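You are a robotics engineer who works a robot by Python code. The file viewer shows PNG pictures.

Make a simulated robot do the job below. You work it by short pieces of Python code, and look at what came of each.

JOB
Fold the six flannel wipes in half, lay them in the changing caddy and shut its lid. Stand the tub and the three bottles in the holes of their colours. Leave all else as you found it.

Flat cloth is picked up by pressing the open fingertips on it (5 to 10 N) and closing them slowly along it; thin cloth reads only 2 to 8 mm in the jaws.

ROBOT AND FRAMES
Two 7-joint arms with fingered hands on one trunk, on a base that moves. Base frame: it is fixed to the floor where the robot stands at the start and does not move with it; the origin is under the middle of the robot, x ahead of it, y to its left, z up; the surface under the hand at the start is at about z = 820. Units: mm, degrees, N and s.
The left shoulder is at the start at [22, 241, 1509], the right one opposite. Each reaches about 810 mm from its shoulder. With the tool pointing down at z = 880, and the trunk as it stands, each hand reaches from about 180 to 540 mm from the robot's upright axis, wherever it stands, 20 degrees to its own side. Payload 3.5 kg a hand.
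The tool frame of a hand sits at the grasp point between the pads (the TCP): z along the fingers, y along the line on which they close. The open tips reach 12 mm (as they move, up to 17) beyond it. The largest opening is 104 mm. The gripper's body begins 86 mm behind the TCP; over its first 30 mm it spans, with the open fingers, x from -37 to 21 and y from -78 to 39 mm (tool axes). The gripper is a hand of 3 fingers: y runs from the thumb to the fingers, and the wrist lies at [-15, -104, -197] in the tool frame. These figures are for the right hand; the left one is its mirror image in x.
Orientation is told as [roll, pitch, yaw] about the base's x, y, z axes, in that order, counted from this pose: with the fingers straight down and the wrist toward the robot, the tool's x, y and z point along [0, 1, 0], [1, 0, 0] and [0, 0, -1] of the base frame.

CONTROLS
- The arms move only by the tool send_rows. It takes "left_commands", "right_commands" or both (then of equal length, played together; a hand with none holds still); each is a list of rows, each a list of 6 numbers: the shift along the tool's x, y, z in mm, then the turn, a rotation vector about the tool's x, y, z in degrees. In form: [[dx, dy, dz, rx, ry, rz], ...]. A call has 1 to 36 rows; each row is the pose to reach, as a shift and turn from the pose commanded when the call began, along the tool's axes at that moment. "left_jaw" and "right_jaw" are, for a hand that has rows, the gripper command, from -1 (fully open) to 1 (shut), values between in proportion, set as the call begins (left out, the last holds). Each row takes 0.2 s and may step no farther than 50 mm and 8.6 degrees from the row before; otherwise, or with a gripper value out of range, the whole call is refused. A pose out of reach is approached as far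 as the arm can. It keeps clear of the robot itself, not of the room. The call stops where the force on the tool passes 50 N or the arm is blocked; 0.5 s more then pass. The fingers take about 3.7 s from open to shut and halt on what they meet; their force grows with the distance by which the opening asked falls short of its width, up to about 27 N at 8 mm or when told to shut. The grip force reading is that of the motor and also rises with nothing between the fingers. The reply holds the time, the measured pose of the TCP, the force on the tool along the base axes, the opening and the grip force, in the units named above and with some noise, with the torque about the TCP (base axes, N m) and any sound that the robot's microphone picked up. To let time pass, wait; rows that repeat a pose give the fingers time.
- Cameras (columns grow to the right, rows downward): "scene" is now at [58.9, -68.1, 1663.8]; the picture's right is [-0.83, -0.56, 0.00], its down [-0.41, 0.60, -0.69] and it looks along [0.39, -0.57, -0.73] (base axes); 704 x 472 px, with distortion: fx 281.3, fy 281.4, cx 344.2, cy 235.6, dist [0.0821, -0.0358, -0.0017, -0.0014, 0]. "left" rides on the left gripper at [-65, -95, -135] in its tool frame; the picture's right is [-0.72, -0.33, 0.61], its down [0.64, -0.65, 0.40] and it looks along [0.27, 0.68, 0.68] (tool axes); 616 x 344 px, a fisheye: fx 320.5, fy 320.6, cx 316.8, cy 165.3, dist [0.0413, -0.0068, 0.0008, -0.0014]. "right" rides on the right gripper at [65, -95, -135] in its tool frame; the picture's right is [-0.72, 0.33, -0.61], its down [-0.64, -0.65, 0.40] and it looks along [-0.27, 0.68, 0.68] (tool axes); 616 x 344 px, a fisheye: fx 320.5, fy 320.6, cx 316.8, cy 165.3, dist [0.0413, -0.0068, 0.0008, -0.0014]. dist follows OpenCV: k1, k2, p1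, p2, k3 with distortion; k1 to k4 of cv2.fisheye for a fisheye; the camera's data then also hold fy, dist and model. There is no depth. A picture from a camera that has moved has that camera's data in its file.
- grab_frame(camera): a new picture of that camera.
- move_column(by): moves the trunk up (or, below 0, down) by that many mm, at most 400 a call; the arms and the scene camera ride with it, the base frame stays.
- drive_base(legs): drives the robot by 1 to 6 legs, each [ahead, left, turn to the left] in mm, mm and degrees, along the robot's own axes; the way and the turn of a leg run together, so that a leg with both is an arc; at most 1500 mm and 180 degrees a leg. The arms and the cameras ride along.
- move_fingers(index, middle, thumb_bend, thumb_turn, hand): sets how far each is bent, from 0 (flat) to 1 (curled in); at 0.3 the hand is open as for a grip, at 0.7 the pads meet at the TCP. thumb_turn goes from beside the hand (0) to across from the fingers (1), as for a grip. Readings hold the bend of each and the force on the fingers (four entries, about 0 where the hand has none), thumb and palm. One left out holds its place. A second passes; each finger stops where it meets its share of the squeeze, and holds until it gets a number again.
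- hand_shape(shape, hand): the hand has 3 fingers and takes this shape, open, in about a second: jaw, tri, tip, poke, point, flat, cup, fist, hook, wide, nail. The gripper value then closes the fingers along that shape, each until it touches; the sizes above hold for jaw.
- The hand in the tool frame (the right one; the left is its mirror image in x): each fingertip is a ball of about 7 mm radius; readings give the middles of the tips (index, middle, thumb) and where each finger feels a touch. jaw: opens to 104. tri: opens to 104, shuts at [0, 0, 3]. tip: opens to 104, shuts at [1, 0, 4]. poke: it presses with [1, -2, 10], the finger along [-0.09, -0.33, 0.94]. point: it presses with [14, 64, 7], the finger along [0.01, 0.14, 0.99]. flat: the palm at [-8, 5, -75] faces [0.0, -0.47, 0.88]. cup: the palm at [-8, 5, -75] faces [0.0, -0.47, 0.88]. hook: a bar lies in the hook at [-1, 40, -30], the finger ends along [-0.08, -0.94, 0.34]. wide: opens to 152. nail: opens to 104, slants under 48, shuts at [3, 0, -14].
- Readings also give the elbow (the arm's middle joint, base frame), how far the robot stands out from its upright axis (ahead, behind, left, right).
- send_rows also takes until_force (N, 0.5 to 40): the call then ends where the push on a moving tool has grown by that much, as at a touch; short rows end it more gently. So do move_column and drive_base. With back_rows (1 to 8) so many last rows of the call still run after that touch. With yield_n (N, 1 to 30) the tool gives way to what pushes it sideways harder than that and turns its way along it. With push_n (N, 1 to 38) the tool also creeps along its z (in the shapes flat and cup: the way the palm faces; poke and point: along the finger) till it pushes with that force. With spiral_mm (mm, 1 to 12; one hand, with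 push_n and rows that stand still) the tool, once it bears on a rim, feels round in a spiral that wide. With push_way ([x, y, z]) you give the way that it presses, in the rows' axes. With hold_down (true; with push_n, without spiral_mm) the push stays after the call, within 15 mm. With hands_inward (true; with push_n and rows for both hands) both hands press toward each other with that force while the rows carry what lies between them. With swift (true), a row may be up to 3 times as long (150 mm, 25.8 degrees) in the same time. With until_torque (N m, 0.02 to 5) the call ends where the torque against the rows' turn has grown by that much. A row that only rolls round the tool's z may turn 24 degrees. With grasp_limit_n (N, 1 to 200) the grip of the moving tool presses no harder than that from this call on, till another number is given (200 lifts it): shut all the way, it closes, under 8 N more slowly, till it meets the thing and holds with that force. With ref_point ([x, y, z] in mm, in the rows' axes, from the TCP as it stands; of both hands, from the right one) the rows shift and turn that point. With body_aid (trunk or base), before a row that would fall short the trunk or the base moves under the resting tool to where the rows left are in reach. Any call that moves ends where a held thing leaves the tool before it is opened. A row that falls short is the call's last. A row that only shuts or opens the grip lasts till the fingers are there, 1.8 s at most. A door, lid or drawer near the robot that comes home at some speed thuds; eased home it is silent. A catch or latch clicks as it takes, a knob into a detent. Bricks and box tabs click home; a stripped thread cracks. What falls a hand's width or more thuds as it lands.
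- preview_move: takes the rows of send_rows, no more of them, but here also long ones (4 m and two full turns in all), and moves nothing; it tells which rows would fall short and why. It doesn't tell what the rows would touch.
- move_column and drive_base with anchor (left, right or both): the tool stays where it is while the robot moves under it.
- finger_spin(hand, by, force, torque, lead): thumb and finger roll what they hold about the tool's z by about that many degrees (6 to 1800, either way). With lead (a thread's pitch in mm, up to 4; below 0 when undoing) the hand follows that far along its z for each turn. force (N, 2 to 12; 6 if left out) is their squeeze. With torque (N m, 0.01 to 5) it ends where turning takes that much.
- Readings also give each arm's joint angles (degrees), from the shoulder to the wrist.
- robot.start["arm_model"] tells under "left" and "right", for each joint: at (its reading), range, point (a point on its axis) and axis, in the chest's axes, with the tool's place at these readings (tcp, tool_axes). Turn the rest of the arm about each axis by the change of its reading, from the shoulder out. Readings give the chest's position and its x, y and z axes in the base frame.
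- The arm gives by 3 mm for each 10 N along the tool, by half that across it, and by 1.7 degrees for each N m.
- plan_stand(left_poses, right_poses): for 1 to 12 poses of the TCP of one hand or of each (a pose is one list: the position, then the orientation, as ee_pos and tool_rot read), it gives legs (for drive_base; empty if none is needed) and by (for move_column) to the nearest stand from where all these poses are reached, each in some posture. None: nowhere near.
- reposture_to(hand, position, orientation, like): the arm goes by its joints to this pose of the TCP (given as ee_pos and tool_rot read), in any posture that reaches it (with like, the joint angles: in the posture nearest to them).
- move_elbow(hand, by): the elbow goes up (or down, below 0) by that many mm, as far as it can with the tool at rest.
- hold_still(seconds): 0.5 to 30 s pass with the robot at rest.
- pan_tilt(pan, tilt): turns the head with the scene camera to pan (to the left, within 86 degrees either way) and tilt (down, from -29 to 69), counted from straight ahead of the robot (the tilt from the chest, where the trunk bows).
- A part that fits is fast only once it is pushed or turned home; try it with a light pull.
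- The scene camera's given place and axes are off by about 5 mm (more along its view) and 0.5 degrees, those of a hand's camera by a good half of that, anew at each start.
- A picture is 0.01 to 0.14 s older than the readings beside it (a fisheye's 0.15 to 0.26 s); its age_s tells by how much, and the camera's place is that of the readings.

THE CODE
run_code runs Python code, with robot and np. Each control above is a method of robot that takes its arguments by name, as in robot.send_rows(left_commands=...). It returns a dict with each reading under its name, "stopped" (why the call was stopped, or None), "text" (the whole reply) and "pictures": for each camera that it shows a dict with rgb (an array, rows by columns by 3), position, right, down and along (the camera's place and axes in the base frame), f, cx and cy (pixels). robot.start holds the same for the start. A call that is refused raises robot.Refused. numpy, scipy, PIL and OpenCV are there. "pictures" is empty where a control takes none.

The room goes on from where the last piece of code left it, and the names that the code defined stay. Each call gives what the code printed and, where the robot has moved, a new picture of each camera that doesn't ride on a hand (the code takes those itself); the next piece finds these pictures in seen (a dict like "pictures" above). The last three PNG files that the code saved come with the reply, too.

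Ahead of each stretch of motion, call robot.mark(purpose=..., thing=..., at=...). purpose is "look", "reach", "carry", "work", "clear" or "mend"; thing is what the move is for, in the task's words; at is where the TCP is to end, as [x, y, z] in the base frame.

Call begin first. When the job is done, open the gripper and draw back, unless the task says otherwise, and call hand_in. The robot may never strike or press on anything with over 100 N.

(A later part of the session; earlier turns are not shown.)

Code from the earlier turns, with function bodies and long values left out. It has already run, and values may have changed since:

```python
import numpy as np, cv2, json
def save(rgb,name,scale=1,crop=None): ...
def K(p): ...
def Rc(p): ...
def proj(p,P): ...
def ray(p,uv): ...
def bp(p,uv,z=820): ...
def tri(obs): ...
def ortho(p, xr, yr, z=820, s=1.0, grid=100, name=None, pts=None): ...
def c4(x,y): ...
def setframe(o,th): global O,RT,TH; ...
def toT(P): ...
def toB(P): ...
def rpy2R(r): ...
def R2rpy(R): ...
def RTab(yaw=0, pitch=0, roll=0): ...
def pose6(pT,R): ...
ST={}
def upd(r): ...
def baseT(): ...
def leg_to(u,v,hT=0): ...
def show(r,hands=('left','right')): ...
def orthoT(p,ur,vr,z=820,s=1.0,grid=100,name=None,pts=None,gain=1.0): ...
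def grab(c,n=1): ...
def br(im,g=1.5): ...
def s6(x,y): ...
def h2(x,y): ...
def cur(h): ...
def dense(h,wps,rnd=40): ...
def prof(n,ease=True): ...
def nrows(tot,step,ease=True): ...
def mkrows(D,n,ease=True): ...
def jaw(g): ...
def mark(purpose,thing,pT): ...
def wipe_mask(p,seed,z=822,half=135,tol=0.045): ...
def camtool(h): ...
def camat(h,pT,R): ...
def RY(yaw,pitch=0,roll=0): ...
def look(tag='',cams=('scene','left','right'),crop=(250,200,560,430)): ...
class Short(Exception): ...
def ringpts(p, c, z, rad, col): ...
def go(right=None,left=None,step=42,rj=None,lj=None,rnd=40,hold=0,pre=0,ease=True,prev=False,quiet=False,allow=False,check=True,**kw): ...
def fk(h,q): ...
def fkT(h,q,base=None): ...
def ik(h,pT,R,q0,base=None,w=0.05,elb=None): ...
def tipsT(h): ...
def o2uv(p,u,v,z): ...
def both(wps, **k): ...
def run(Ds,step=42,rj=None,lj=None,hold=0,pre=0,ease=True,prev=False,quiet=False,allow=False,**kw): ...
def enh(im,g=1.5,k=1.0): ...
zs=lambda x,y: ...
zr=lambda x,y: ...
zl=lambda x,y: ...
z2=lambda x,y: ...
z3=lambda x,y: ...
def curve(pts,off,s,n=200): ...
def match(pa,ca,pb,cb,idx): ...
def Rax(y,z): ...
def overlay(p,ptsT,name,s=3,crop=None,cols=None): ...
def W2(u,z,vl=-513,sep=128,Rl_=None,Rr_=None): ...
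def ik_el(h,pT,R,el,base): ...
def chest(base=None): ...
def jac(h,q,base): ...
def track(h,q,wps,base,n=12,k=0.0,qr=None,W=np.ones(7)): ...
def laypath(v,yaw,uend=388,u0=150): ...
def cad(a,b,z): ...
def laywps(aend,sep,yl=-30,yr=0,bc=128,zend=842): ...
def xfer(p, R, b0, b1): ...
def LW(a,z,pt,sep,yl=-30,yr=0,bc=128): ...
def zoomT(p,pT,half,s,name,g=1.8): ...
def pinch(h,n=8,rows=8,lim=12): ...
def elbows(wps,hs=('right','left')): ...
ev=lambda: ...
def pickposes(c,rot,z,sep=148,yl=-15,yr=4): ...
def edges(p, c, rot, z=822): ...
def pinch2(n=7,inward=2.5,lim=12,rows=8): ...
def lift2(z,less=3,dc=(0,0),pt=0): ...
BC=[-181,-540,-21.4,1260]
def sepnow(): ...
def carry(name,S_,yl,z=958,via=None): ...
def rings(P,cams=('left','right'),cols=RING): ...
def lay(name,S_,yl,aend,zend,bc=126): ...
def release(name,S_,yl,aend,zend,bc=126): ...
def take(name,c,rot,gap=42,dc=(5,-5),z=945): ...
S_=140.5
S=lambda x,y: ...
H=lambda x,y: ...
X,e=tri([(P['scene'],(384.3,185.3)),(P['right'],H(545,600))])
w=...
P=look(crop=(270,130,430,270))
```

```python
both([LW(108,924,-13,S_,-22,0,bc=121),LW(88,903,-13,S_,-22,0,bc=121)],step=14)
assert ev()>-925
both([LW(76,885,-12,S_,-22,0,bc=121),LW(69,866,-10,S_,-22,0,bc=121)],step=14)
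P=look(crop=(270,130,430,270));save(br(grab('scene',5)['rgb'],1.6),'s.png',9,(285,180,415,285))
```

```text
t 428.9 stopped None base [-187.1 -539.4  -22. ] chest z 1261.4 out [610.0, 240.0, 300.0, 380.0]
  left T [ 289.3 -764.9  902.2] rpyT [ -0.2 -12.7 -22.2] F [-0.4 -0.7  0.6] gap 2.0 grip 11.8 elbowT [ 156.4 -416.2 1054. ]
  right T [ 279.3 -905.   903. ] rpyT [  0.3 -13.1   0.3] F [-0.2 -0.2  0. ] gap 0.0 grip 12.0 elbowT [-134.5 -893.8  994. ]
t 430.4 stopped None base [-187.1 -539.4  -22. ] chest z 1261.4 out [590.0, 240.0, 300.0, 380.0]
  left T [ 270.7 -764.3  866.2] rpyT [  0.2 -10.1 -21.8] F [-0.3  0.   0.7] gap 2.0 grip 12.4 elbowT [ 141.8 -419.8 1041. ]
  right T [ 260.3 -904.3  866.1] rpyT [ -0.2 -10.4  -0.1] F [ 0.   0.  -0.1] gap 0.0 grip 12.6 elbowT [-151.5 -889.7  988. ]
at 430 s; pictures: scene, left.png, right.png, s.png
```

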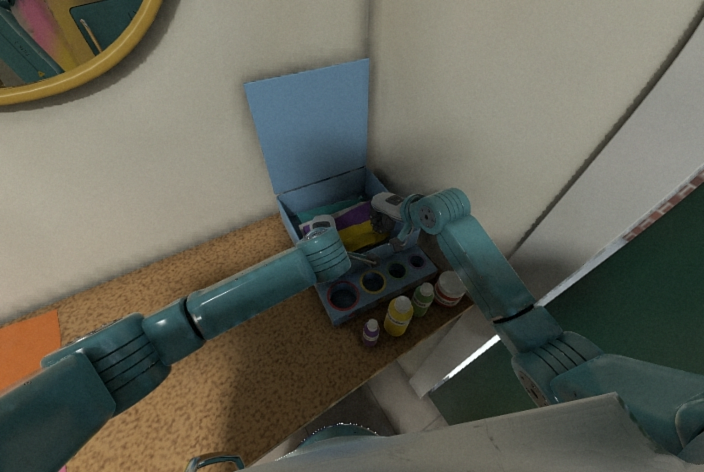

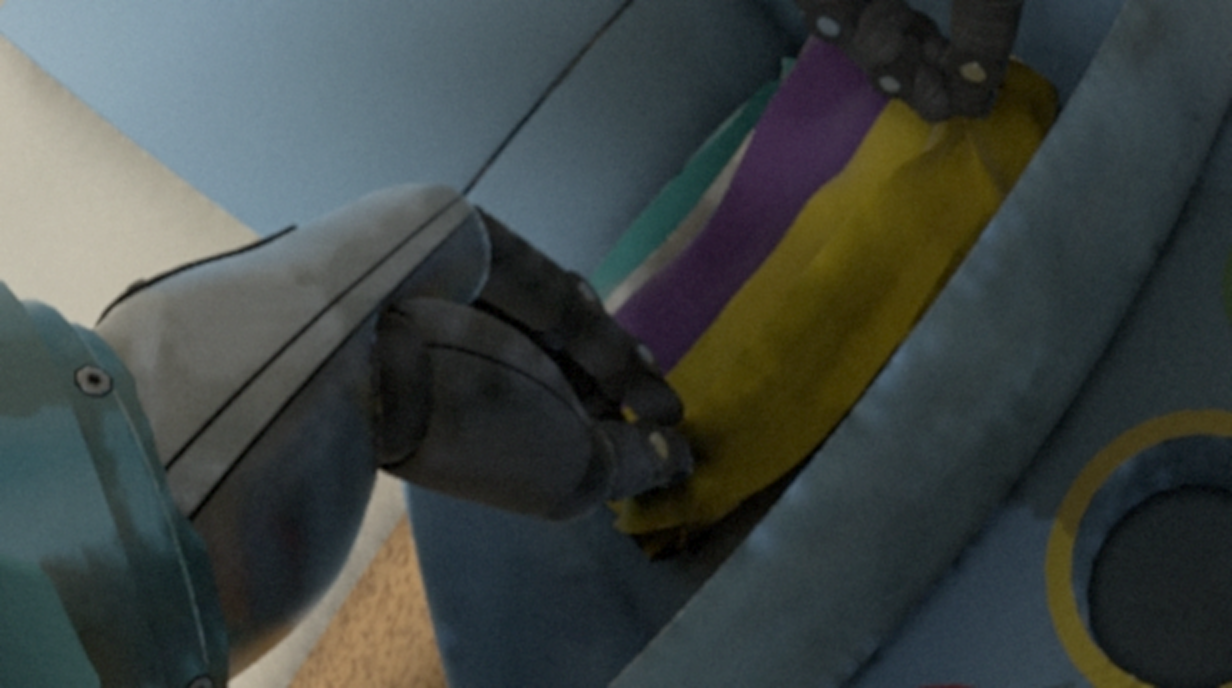

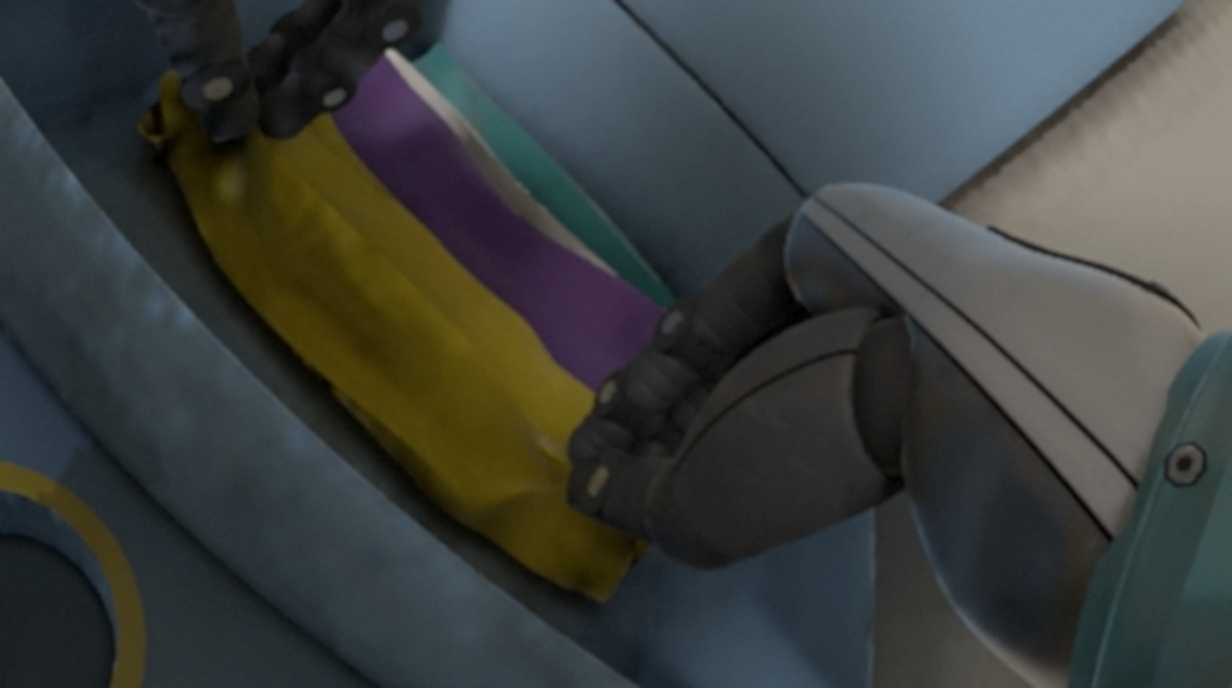

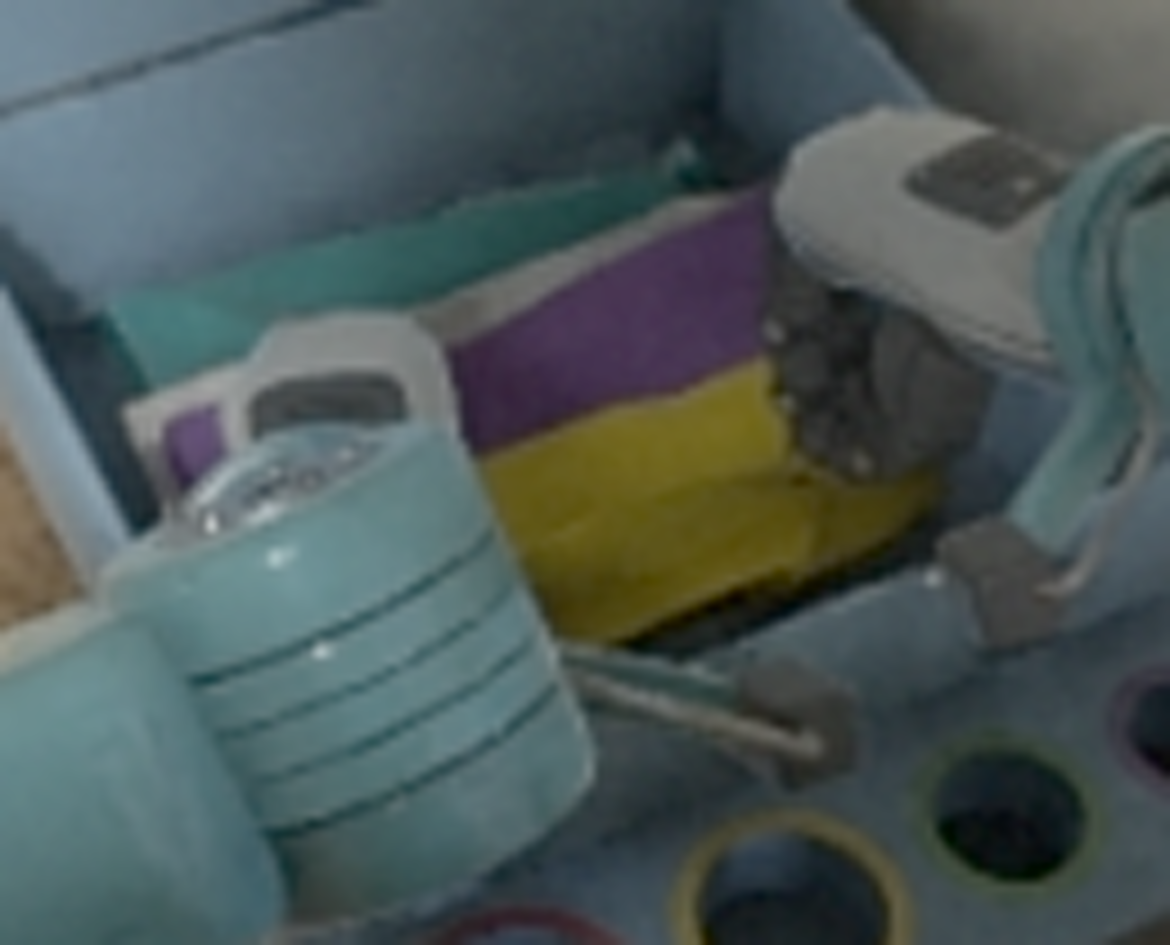

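```python
mark('clear','yellow wipe',cad(130,190,950))
both([LW(69,900,-10,S_+3,-22,0,bc=121),LW(125,952,-8,148,-20,1,bc=114)],step=26,pre=4,lj=jaw(30),rj=jaw(30))
P={c:grab(c,4) for c in('scene','left','right')}
for c in P: orthoT(P[c],(180,400),(-990,-700),845,3.5,50,name=c+'_o.png',gain=1.9)
```

```text
t 433.9 stopped None base [-187.1 -539.4  -22. ] chest z 1260.8 out [660.0, 240.0, 310.0, 360.0]
  left T [ 327.1 -757.   952.3] rpyT [ -0.3  -8.1 -20.2] F [-0.7 -0.2  0.8] gap 30.5 grip 0.1 elbowT [ 178.7 -423.9 1081. ]
  right T [ 316.8 -904.4  951.9] rpyT [-0.1 -7.5  0.9] F [-0.   0.1 -0.4] gap 30.7 grip 0.1 elbowT [ -71.3 -901.2 1029. ]
at 434 s; pictures: scene, scene_o.png, left_o.png, right_o.png
```

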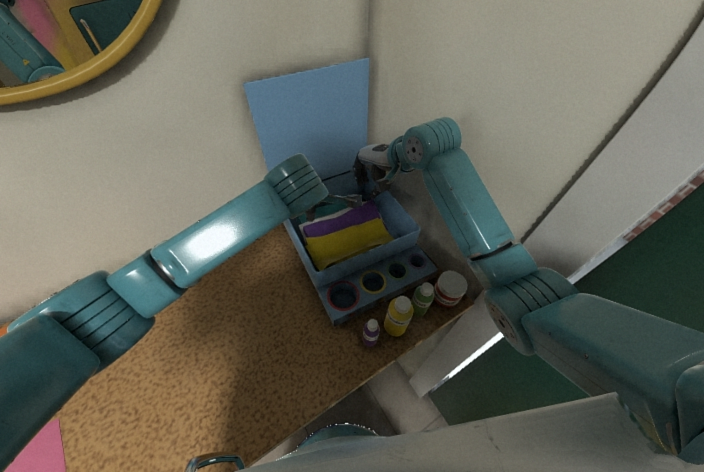

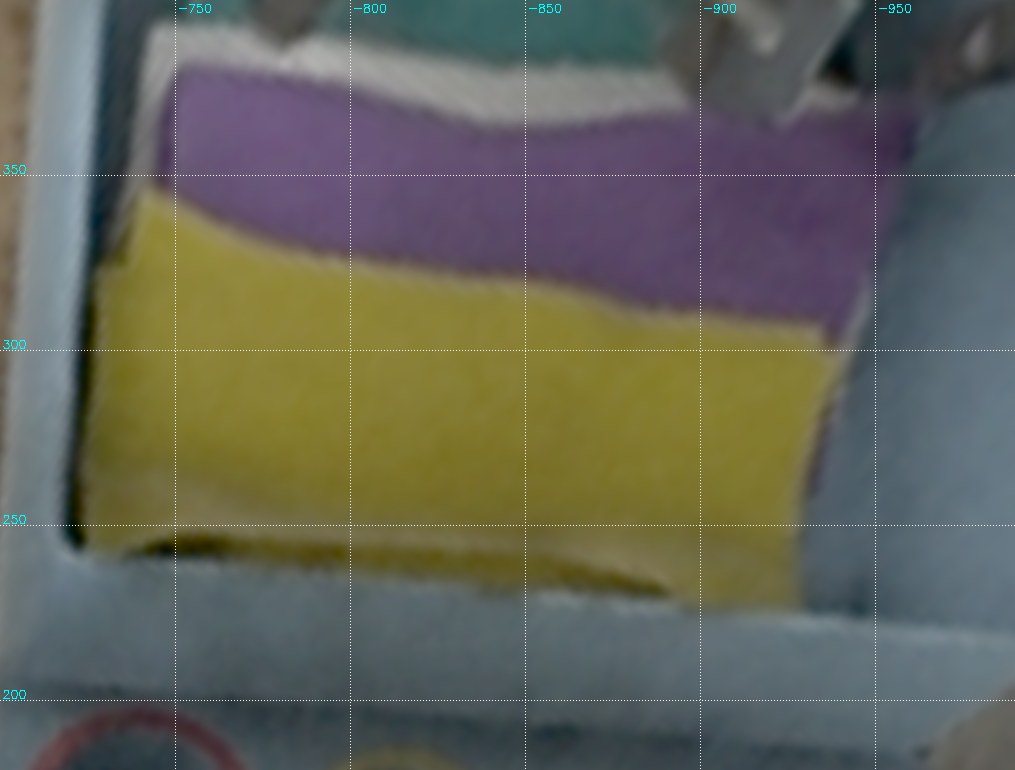

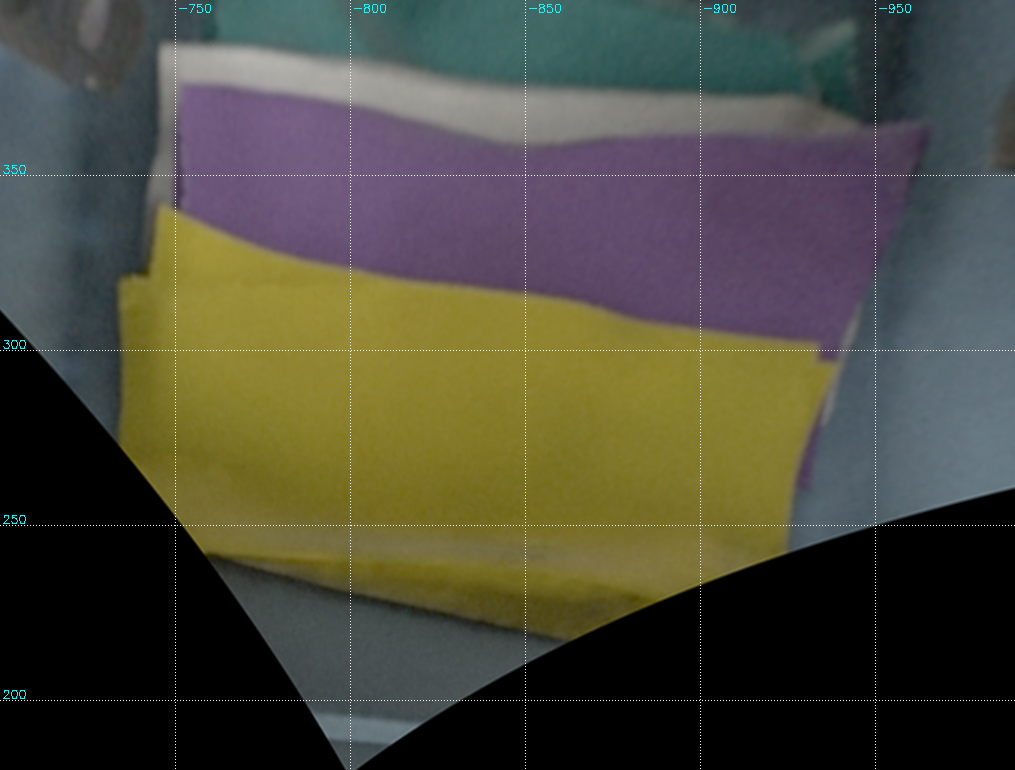

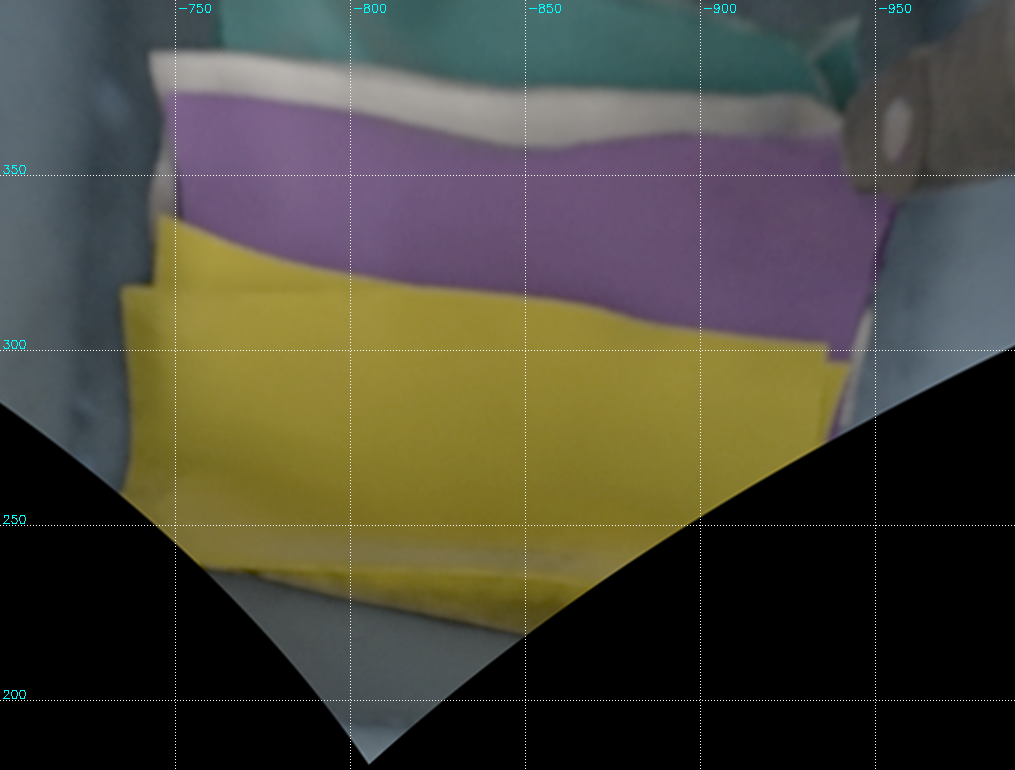

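```python
c=np.array([128.5,-123.]);rot=-1
mark('reach','pink wipe',pickposes(c,rot,835)[2])
r=robot.drive_base(legs=[leg_to(-222,105,-21.4)]);show(r)
Ps=grab('scene',3);save(br(Ps['rgb'],1.2),'s.png',2)
```

```text
t 437.6 stopped None base [-223.8  112.8  -21.4] chest z 1260.8 out [660.0, 240.0, 310.0, 360.0]
  left T [ 288.9 -106.6  952.1] rpyT [ -0.2  -8.1 -20. ] F [-0.4 -0.4  0.7] gap 30.5 grip 0.0 elbowT [ 139.1  227.3 1081. ]
  right T [ 278.7 -254.1  951.7] rpyT [-0.1 -7.6  1. ] F [ 0.1 -0.5  0. ] gap 30.7 grip 0.1 elbowT [-109.4 -251.5 1029. ]
at 438 s; pictures: scene, s.png
```

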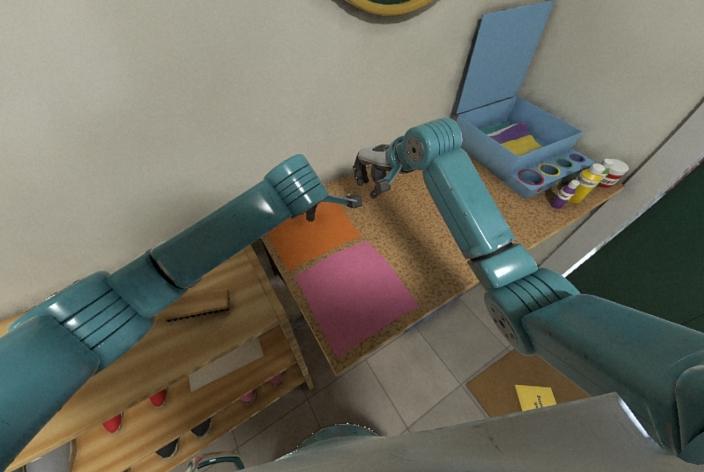

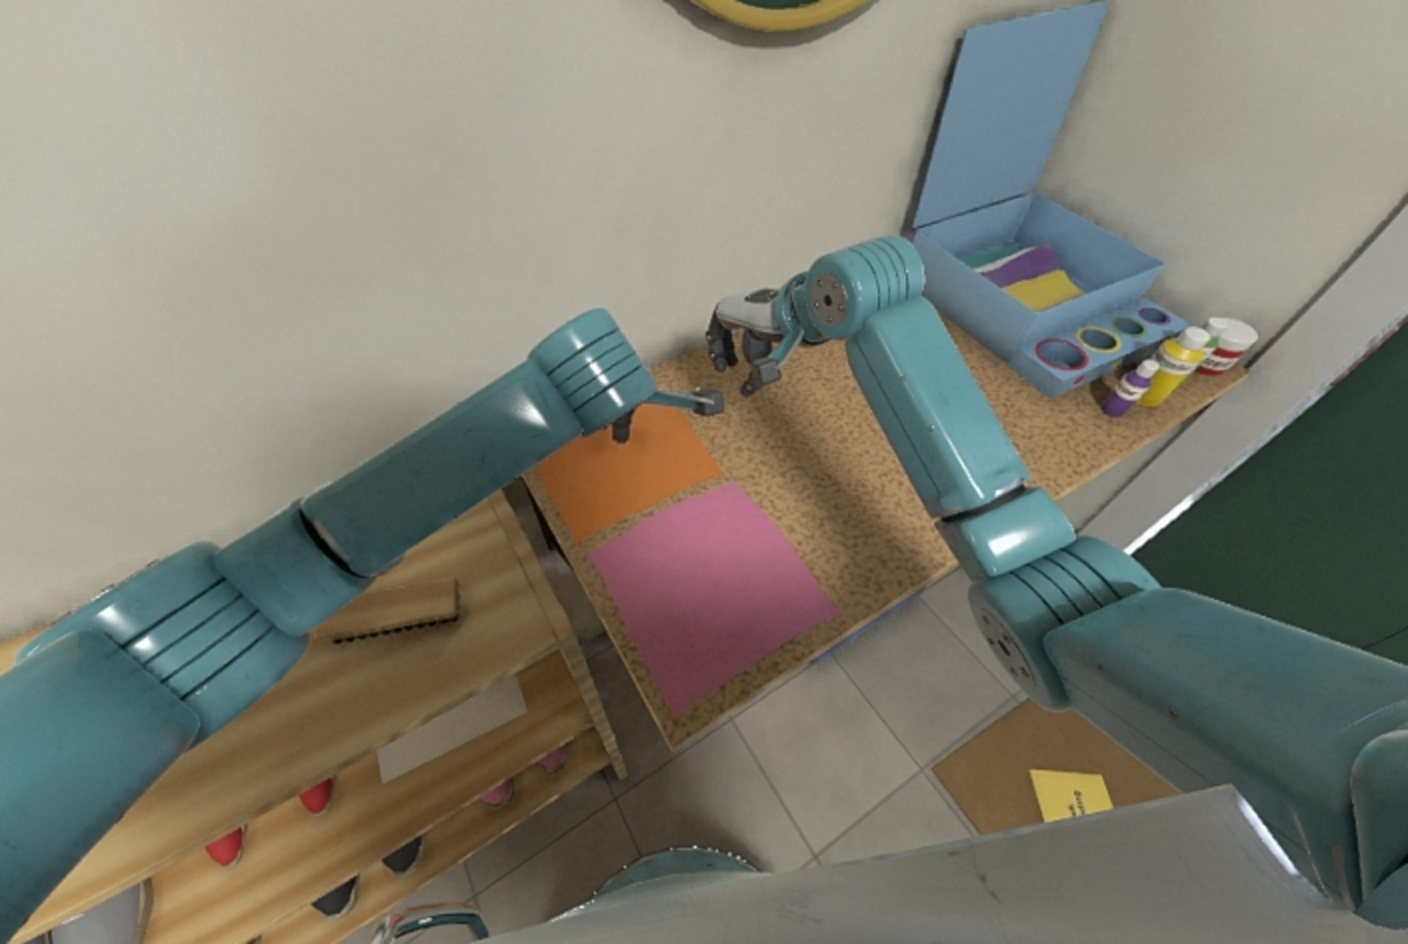

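```python
w=pickposes(c,rot,885,150)
both([(w[0]+[35,-10,28],w[1],w[2]+[35,-10,28],w[3]),w],step=42,lj=jaw(46),rj=jaw(46))
P={k:grab(k,3) for k in('left','right')}
for k in P: print(k,edges(P[k],c,rot));orthoT(P[k],(-10,260),(-260,20),822,2.5,50,name=k+'_o.png',gain=1.3)
```

```text
t 439.6 stopped None base [-223.8  113.2  -21.4] chest z 1260.4 out [510.0, 240.0, 320.0, 400.0]
  left T [129.3 -47.  885.6] rpyT [ -0.1   0.1 -16. ] F [-0.2 -0.5  0.9] gap 45.2 grip 0.2 elbowT [  82.4  264.  1015. ]
  right T [ 127.1 -196.5  885.5] rpyT [-0.   0.2  3. ] F [ 0.2 -0.3  0.5] gap 45.4 grip 0.0 elbowT [-233.5 -240.3  978. ]
left {('u', -40): [None, 108.0], ('u', 0): [-103.5, 109.0], ('u', 40): [-103.0, 105.5], ('v', -50): [-104.5, None]}
right {('u', -40): [None, 106.0], ('u', 0): [-107.5, 106.5], ('u', 40): [None, 102.5], ('v', -50): [None, None]}
at 440 s; pictures: scene, left_o.png, right_o.png
```

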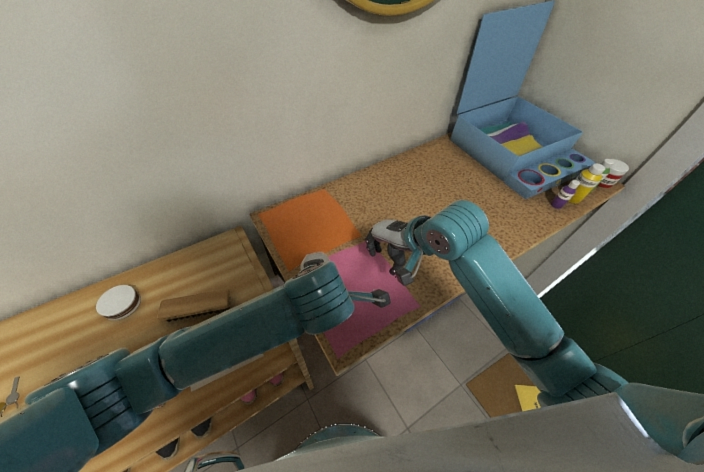

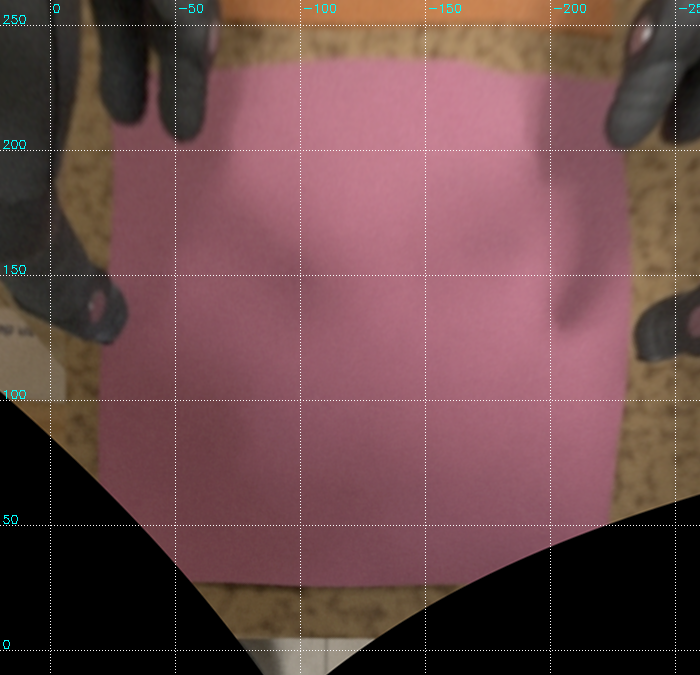

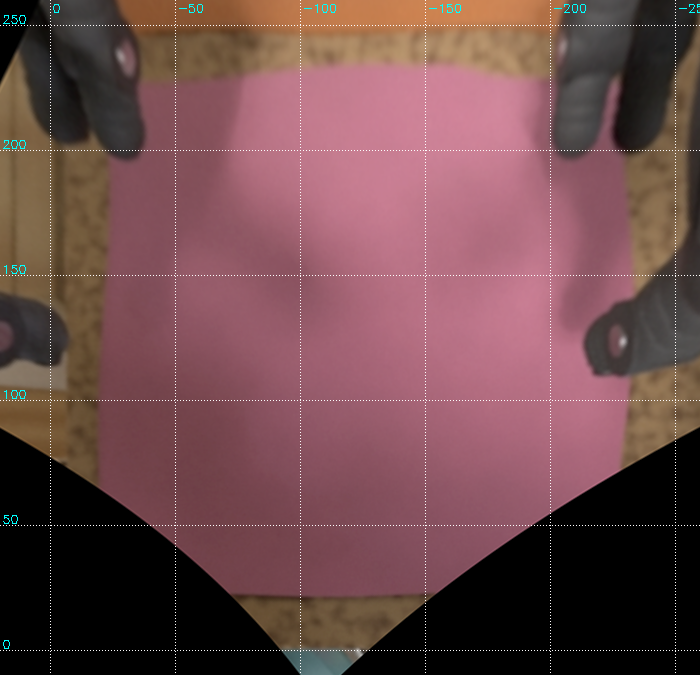

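```python
c=np.array([128,-126.])
both([pickposes(c,rot,834.5,150)],step=24)
mark('work','pink wipe',[133,-203,945])
ok=pinch2()
P=look(crop=(280,200,480,380))
orthoT(P['left'],(-10,260),(-260,20),822,2.5,50,name='l_o.png',gain=1.3)
```

```text
t 441.2 stopped None base [-223.8  113.2  -21.4] chest z 1261.3 out [510.0, 240.0, 310.0, 400.0]
  left T [129.5 -51.  833.8] rpyT [ -0.1   0.1 -16. ] F [-0.3 -0.3  1.8] gap 45.2 grip 0.0 elbowT [  71.5  268.8 1007. ]
  right T [ 126.3 -201.4  834.2] rpyT [ 0.1 -0.1  3. ] F [-0.   0.1  0.5] gap 45.4 grip 0.1 elbowT [-251.5 -233.3  975. ]
pressed at [array([130.2, -51. , 831.9]), array([ 127.6, -201.2,  832.3])] [7.1, 7.6] tries 1
t 446.8 stopped None base [-223.8  113.3  -21.4] chest z 1261.3 out [490.0, 240.0, 310.0, 400.0]
  left T [130.8 -53.2 830.6] rpyT [ -0.1  -0.2 -15.9] F [0.6 1.2 7.7] gap 13.7 grip 11.9 elbowT [  70.1  266.4 1007. ]
  right T [ 128.4 -198.   833.1] rpyT [ 0.1 -0.4  3. ] F [1.1 0.7 7.8] gap 0.0 grip 12.0 elbowT [-249.8 -231.9  974. ]
  > left_mean force: [1.15, 0.07, 6.61]
  > right_mean force: [1.4, 0.0, 7.41]
  tips [[-6.5, 14.1, 1.4], [10.8, 11.0, 2.3], [-0.8, -1.4, -0.7]] margin 12.4
  tips [[4.5, 0.0, 3.0], [-10.4, -1.7, 2.9], [0.7, -14.2, 3.2]] margin 12.5
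at 447 s; pictures: scene, left.png, right.png, l_o.png
```

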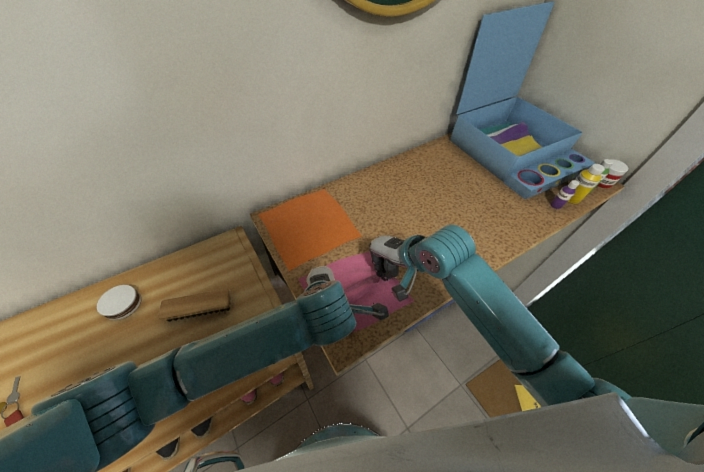

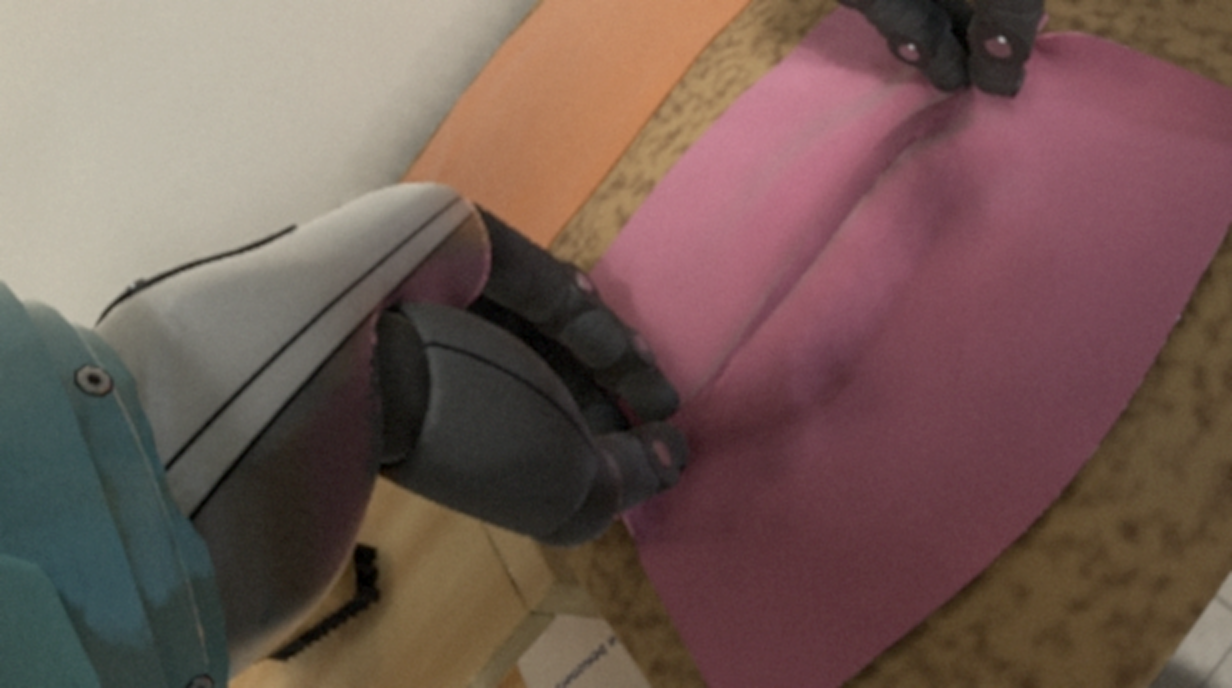

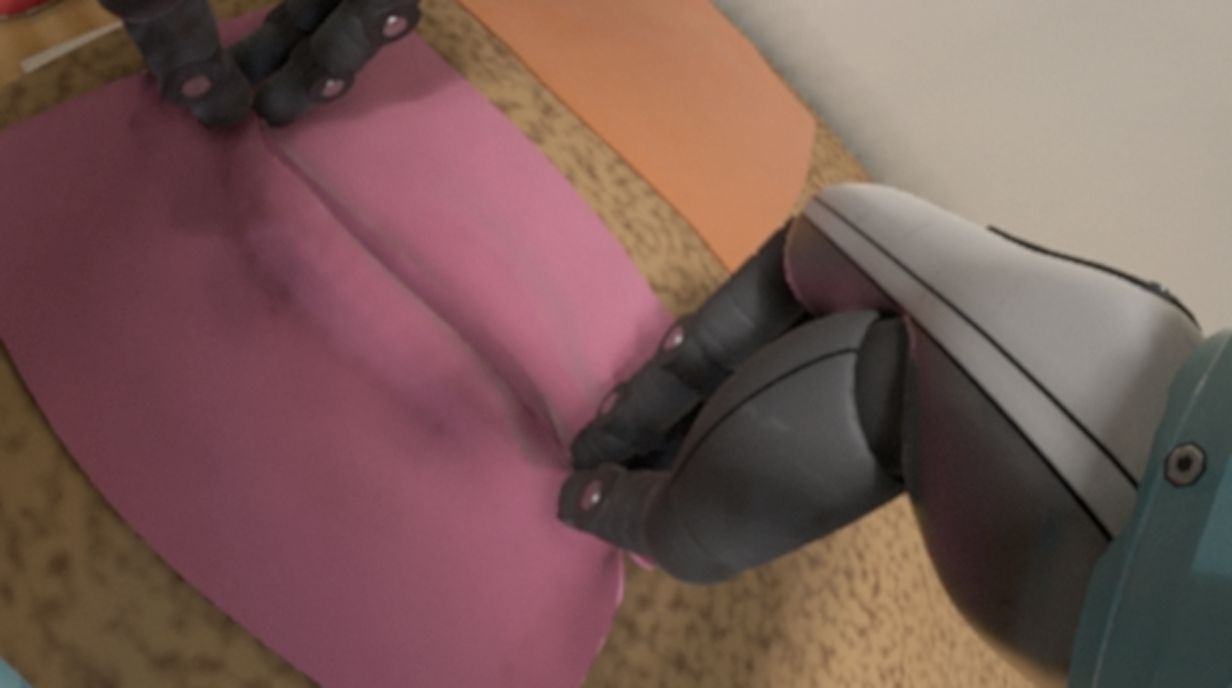

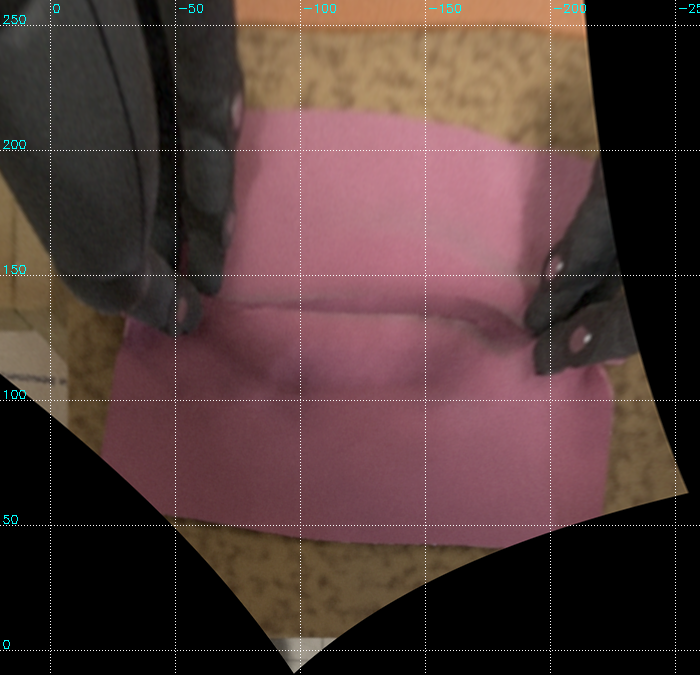

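```python
w=lift2(948,3,(2,-5),-11)
both(w,step=20,rnd=8)
P=look(crop=(280,200,480,380));print(ST['left_fingertips'],ST['right_fingertips'],sepnow())
```

```text
t 449.0 stopped None base [-223.8  113.2  -21.4] chest z 1261.0 out [480.0, 240.0, 300.0, 410.0]
  left T [131.8 -59.9 945.5] rpyT [  0.1 -10.9 -16.1] F [-0.1 -0.7 -0.2] gap 12.5 grip 12.0 elbowT [  91.6  241.7 1028. ]
  right T [ 129.5 -202.5  945. ] rpyT [ -0.3 -10.8   3. ] F [ 0.1 -0.3 -0.1] gap 0.0 grip 12.0 elbowT [-250.5 -249.9  981. ]
[[-6.5, 14.1, 1.4], [11.3, 10.1, 2.9], [-0.8, -1.4, -0.7]] [[4.5, 0.0, 3.0], [-10.6, -2.5, 3.3], [0.5, -13.2, 1.2]] 142.6187224735939
at 449 s; pictures: scene, s.png, left.png, right.png
```

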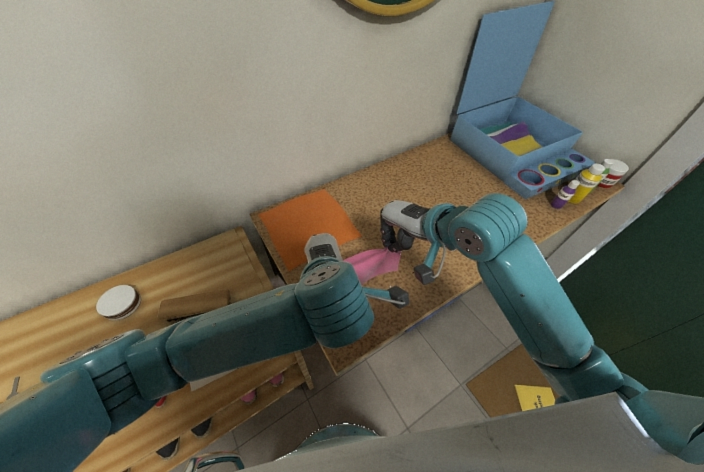

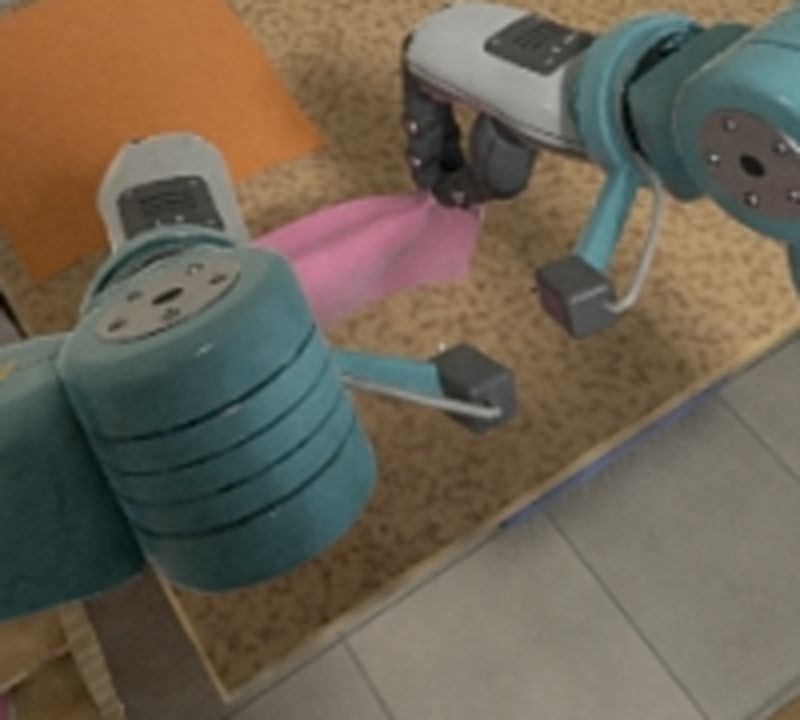

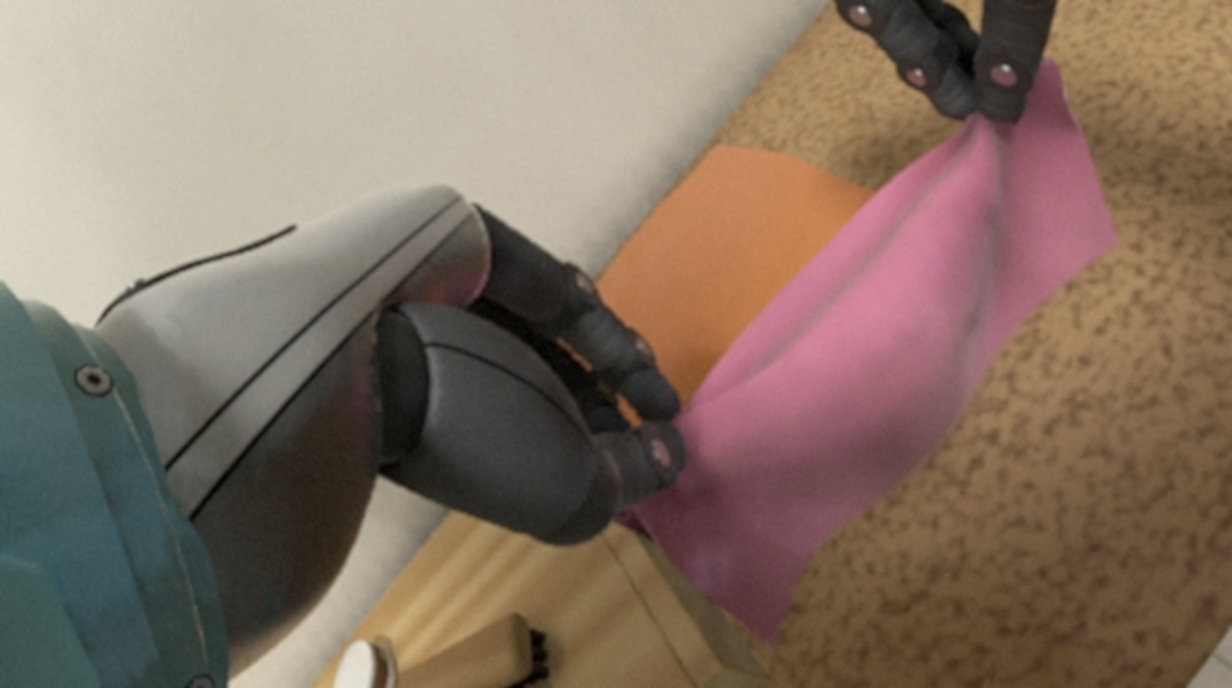

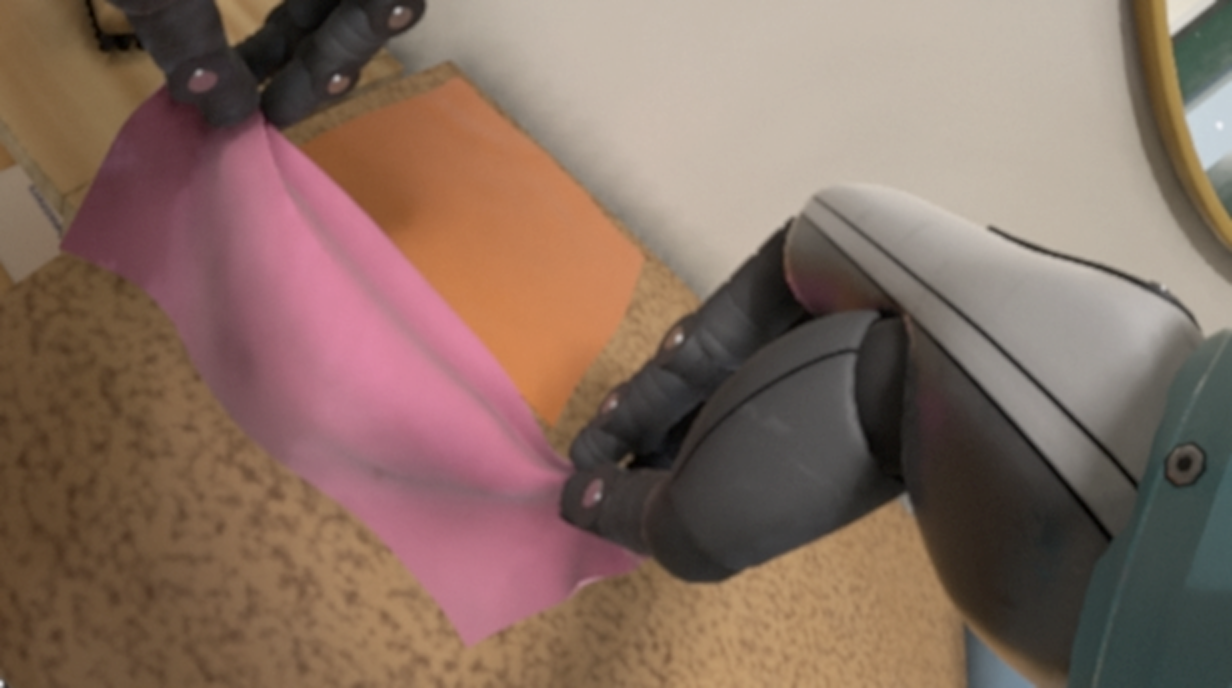

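```python
for n,a,b,h in (('near-left',(772,642),(62,247),'left'),('near-right',(1117,240),(470,647),'right')):
    X,e=tri([(P['left'],H(*a)),(P['right'],H(*b))]);X=toT(X);print(n,X,e,X-cur(h)[0])
```

```text
near-left [102.5 -33.2 875.4] [3.4, 3.4] [-29.3  26.7 -70.1]
near-right [ 108.8 -227.5  842.8] [2.8, 2.8] [ -20.6  -25.  -102.2]
at 449 s; pictures: none, as the robot has not moved
```

```python
Ps=grab('scene',6);save(br(Ps['rgb'],1.2),'s.png',14,(345,230,425,295))
for obs in ([(Ps,(397.2,268.5)),(P['left'],H(1117,240))],[(Ps,(397.2,268.5)),(P['right'],H(470,647))],[(Ps,(397.2,268.5)),(P['left'],H(1117,240)),(P['right'],H(470,647))]):
    X,e=tri(obs);print(toT(X),e)
# length of the right edge along each single ray, for several depths
for z in (875,865,855,845):
    print(z,toT(bp(P['right'],H(470,647),z)[0]),toT(bp(P['left'],H(1117,240),z)[0]),'| left end',toT(bp(P['right'],H(62,247),z)[0]),toT(bp(P['left'],H(772,642),z)[0]))
```

```text
[ 128.8 -247.6  810.8] [0.6, 0.6]
[ 119.4 -237.9  823.6] [4.7, 4.7]
[ 116.3 -234.1  832.1] [4.3, 1.0, 5.2]
875 [  91.2 -215.1  875. ] [  95.3 -206.8  875. ] | left end [ 99.1 -34.8 875. ] [106.5 -31.8 875. ]
865 [  95.8 -219.   865. ] [ 100.5 -213.2  865. ] | left end [104.1 -29.  865. ] [112.3 -28.7 865. ]
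855 [ 100.3 -223.   855. ] [ 105.6 -219.6  855. ] | left end [109.  -23.1 855. ] [118.  -25.6 855. ]
845 [ 104.8 -226.9  845. ] [ 110.8 -226.   845. ] | left end [114.  -17.2 845. ] [123.8 -22.5 845. ]
at 450 s; pictures: s.png
```

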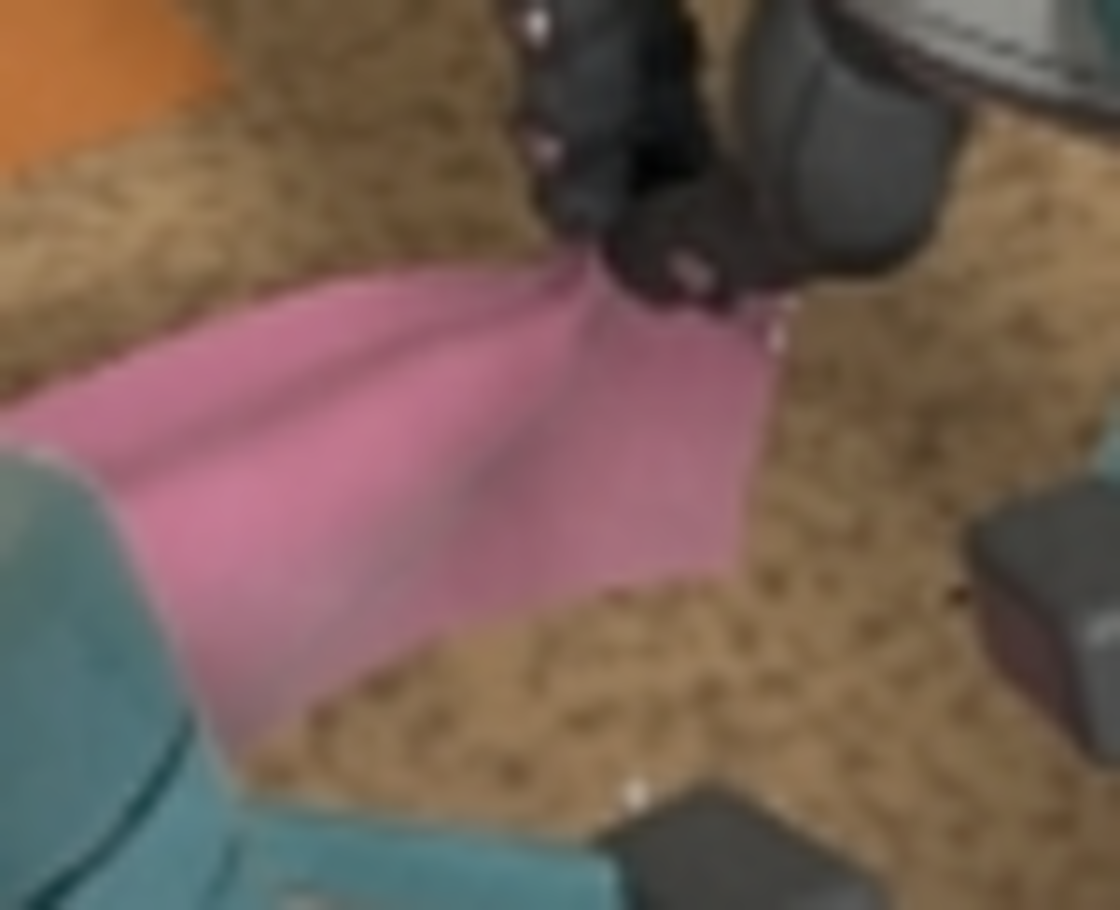

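```python
S_=142
carry('pink wipe',S_,-22,z=962)
r=robot.drive_base(legs=[leg_to(BC[0]+3,*BC[1:3])]);show(r)
P=look(crop=(230,130,470,340));_=rings(P,cols=('red','yellow','purple'))
```

```text
t 451.2 stopped None base [-223.7  113.4  -21.4] chest z 1261.0 out [480.0, 240.0, 300.0, 440.0]
  left T [ 121.1 -106.8  962.1] rpyT [  0.1 -12.8 -22. ] F [-0.2  0.   0.1] gap 12.5 grip 12.1 elbowT [  87.5  207.9 1039. ]
  right T [ 109.9 -248.5  962. ] rpyT [  0.3 -13.    0.1] F [-0.1  0.2 -0.4] gap 0.0 grip 11.9 elbowT [-279.3 -271.5  991. ]
t 452.4 stopped None base [-223.8  113.2  -21.4] chest z 1260.9 out [480.0, 240.0, 300.0, 350.0]
  right T [ 109.7 -248.5  961.7] rpyT [  0.3 -13.    0.2] F [ 0.2 -0.4 -0.3] gap 0.0 grip 11.8 elbowT [-251.2 -197.7  964. ]
elbow at the caddy [-208.4 -850.9  964. ] [6.8, 10.7, 3.2, 130.6, 26.5, -83.4, -11.4]
t 455.9 stopped None base [-190.4 -541.9  -22.5] chest z 1260.9 out [480.0, 240.0, 300.0, 350.0]
  left T [ 152.9 -770.5  961.3] rpyT [  0.1 -12.8 -23. ] F [ 0.2 -1.1  0.1] gap 12.5 grip 11.9 elbowT [ 124.5 -454.6 1038. ]
  right T [ 139.9 -911.6  961.1] rpyT [  0.4 -13.   -0.8] F [-0.3 -0.3 -0.4] gap 0.0 grip 11.8 elbowT [-221.1 -855.1  964. ]
red [ 153.6 -738.7] [(array([ 156.3, -737.2]), np.float64(31.5), 29), (array([ 150.8, -738.2]), np.float64(31.4), 35)]
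yellow [ 148.2 -810.5] [(array([ 150.4, -809.2]), np.float64(26.6), 29), (array([ 146.2, -810.1]), np.float64(26.8), 28)]
purple [ 139.4 -926.7] [(array([ 145. , -921.2]), np.float64(15.1), 27), (array([ 139.8, -919.2]), np.float64(14.3), 26)]
at 456 s; pictures: scene, s.png, left.png, right.png
```

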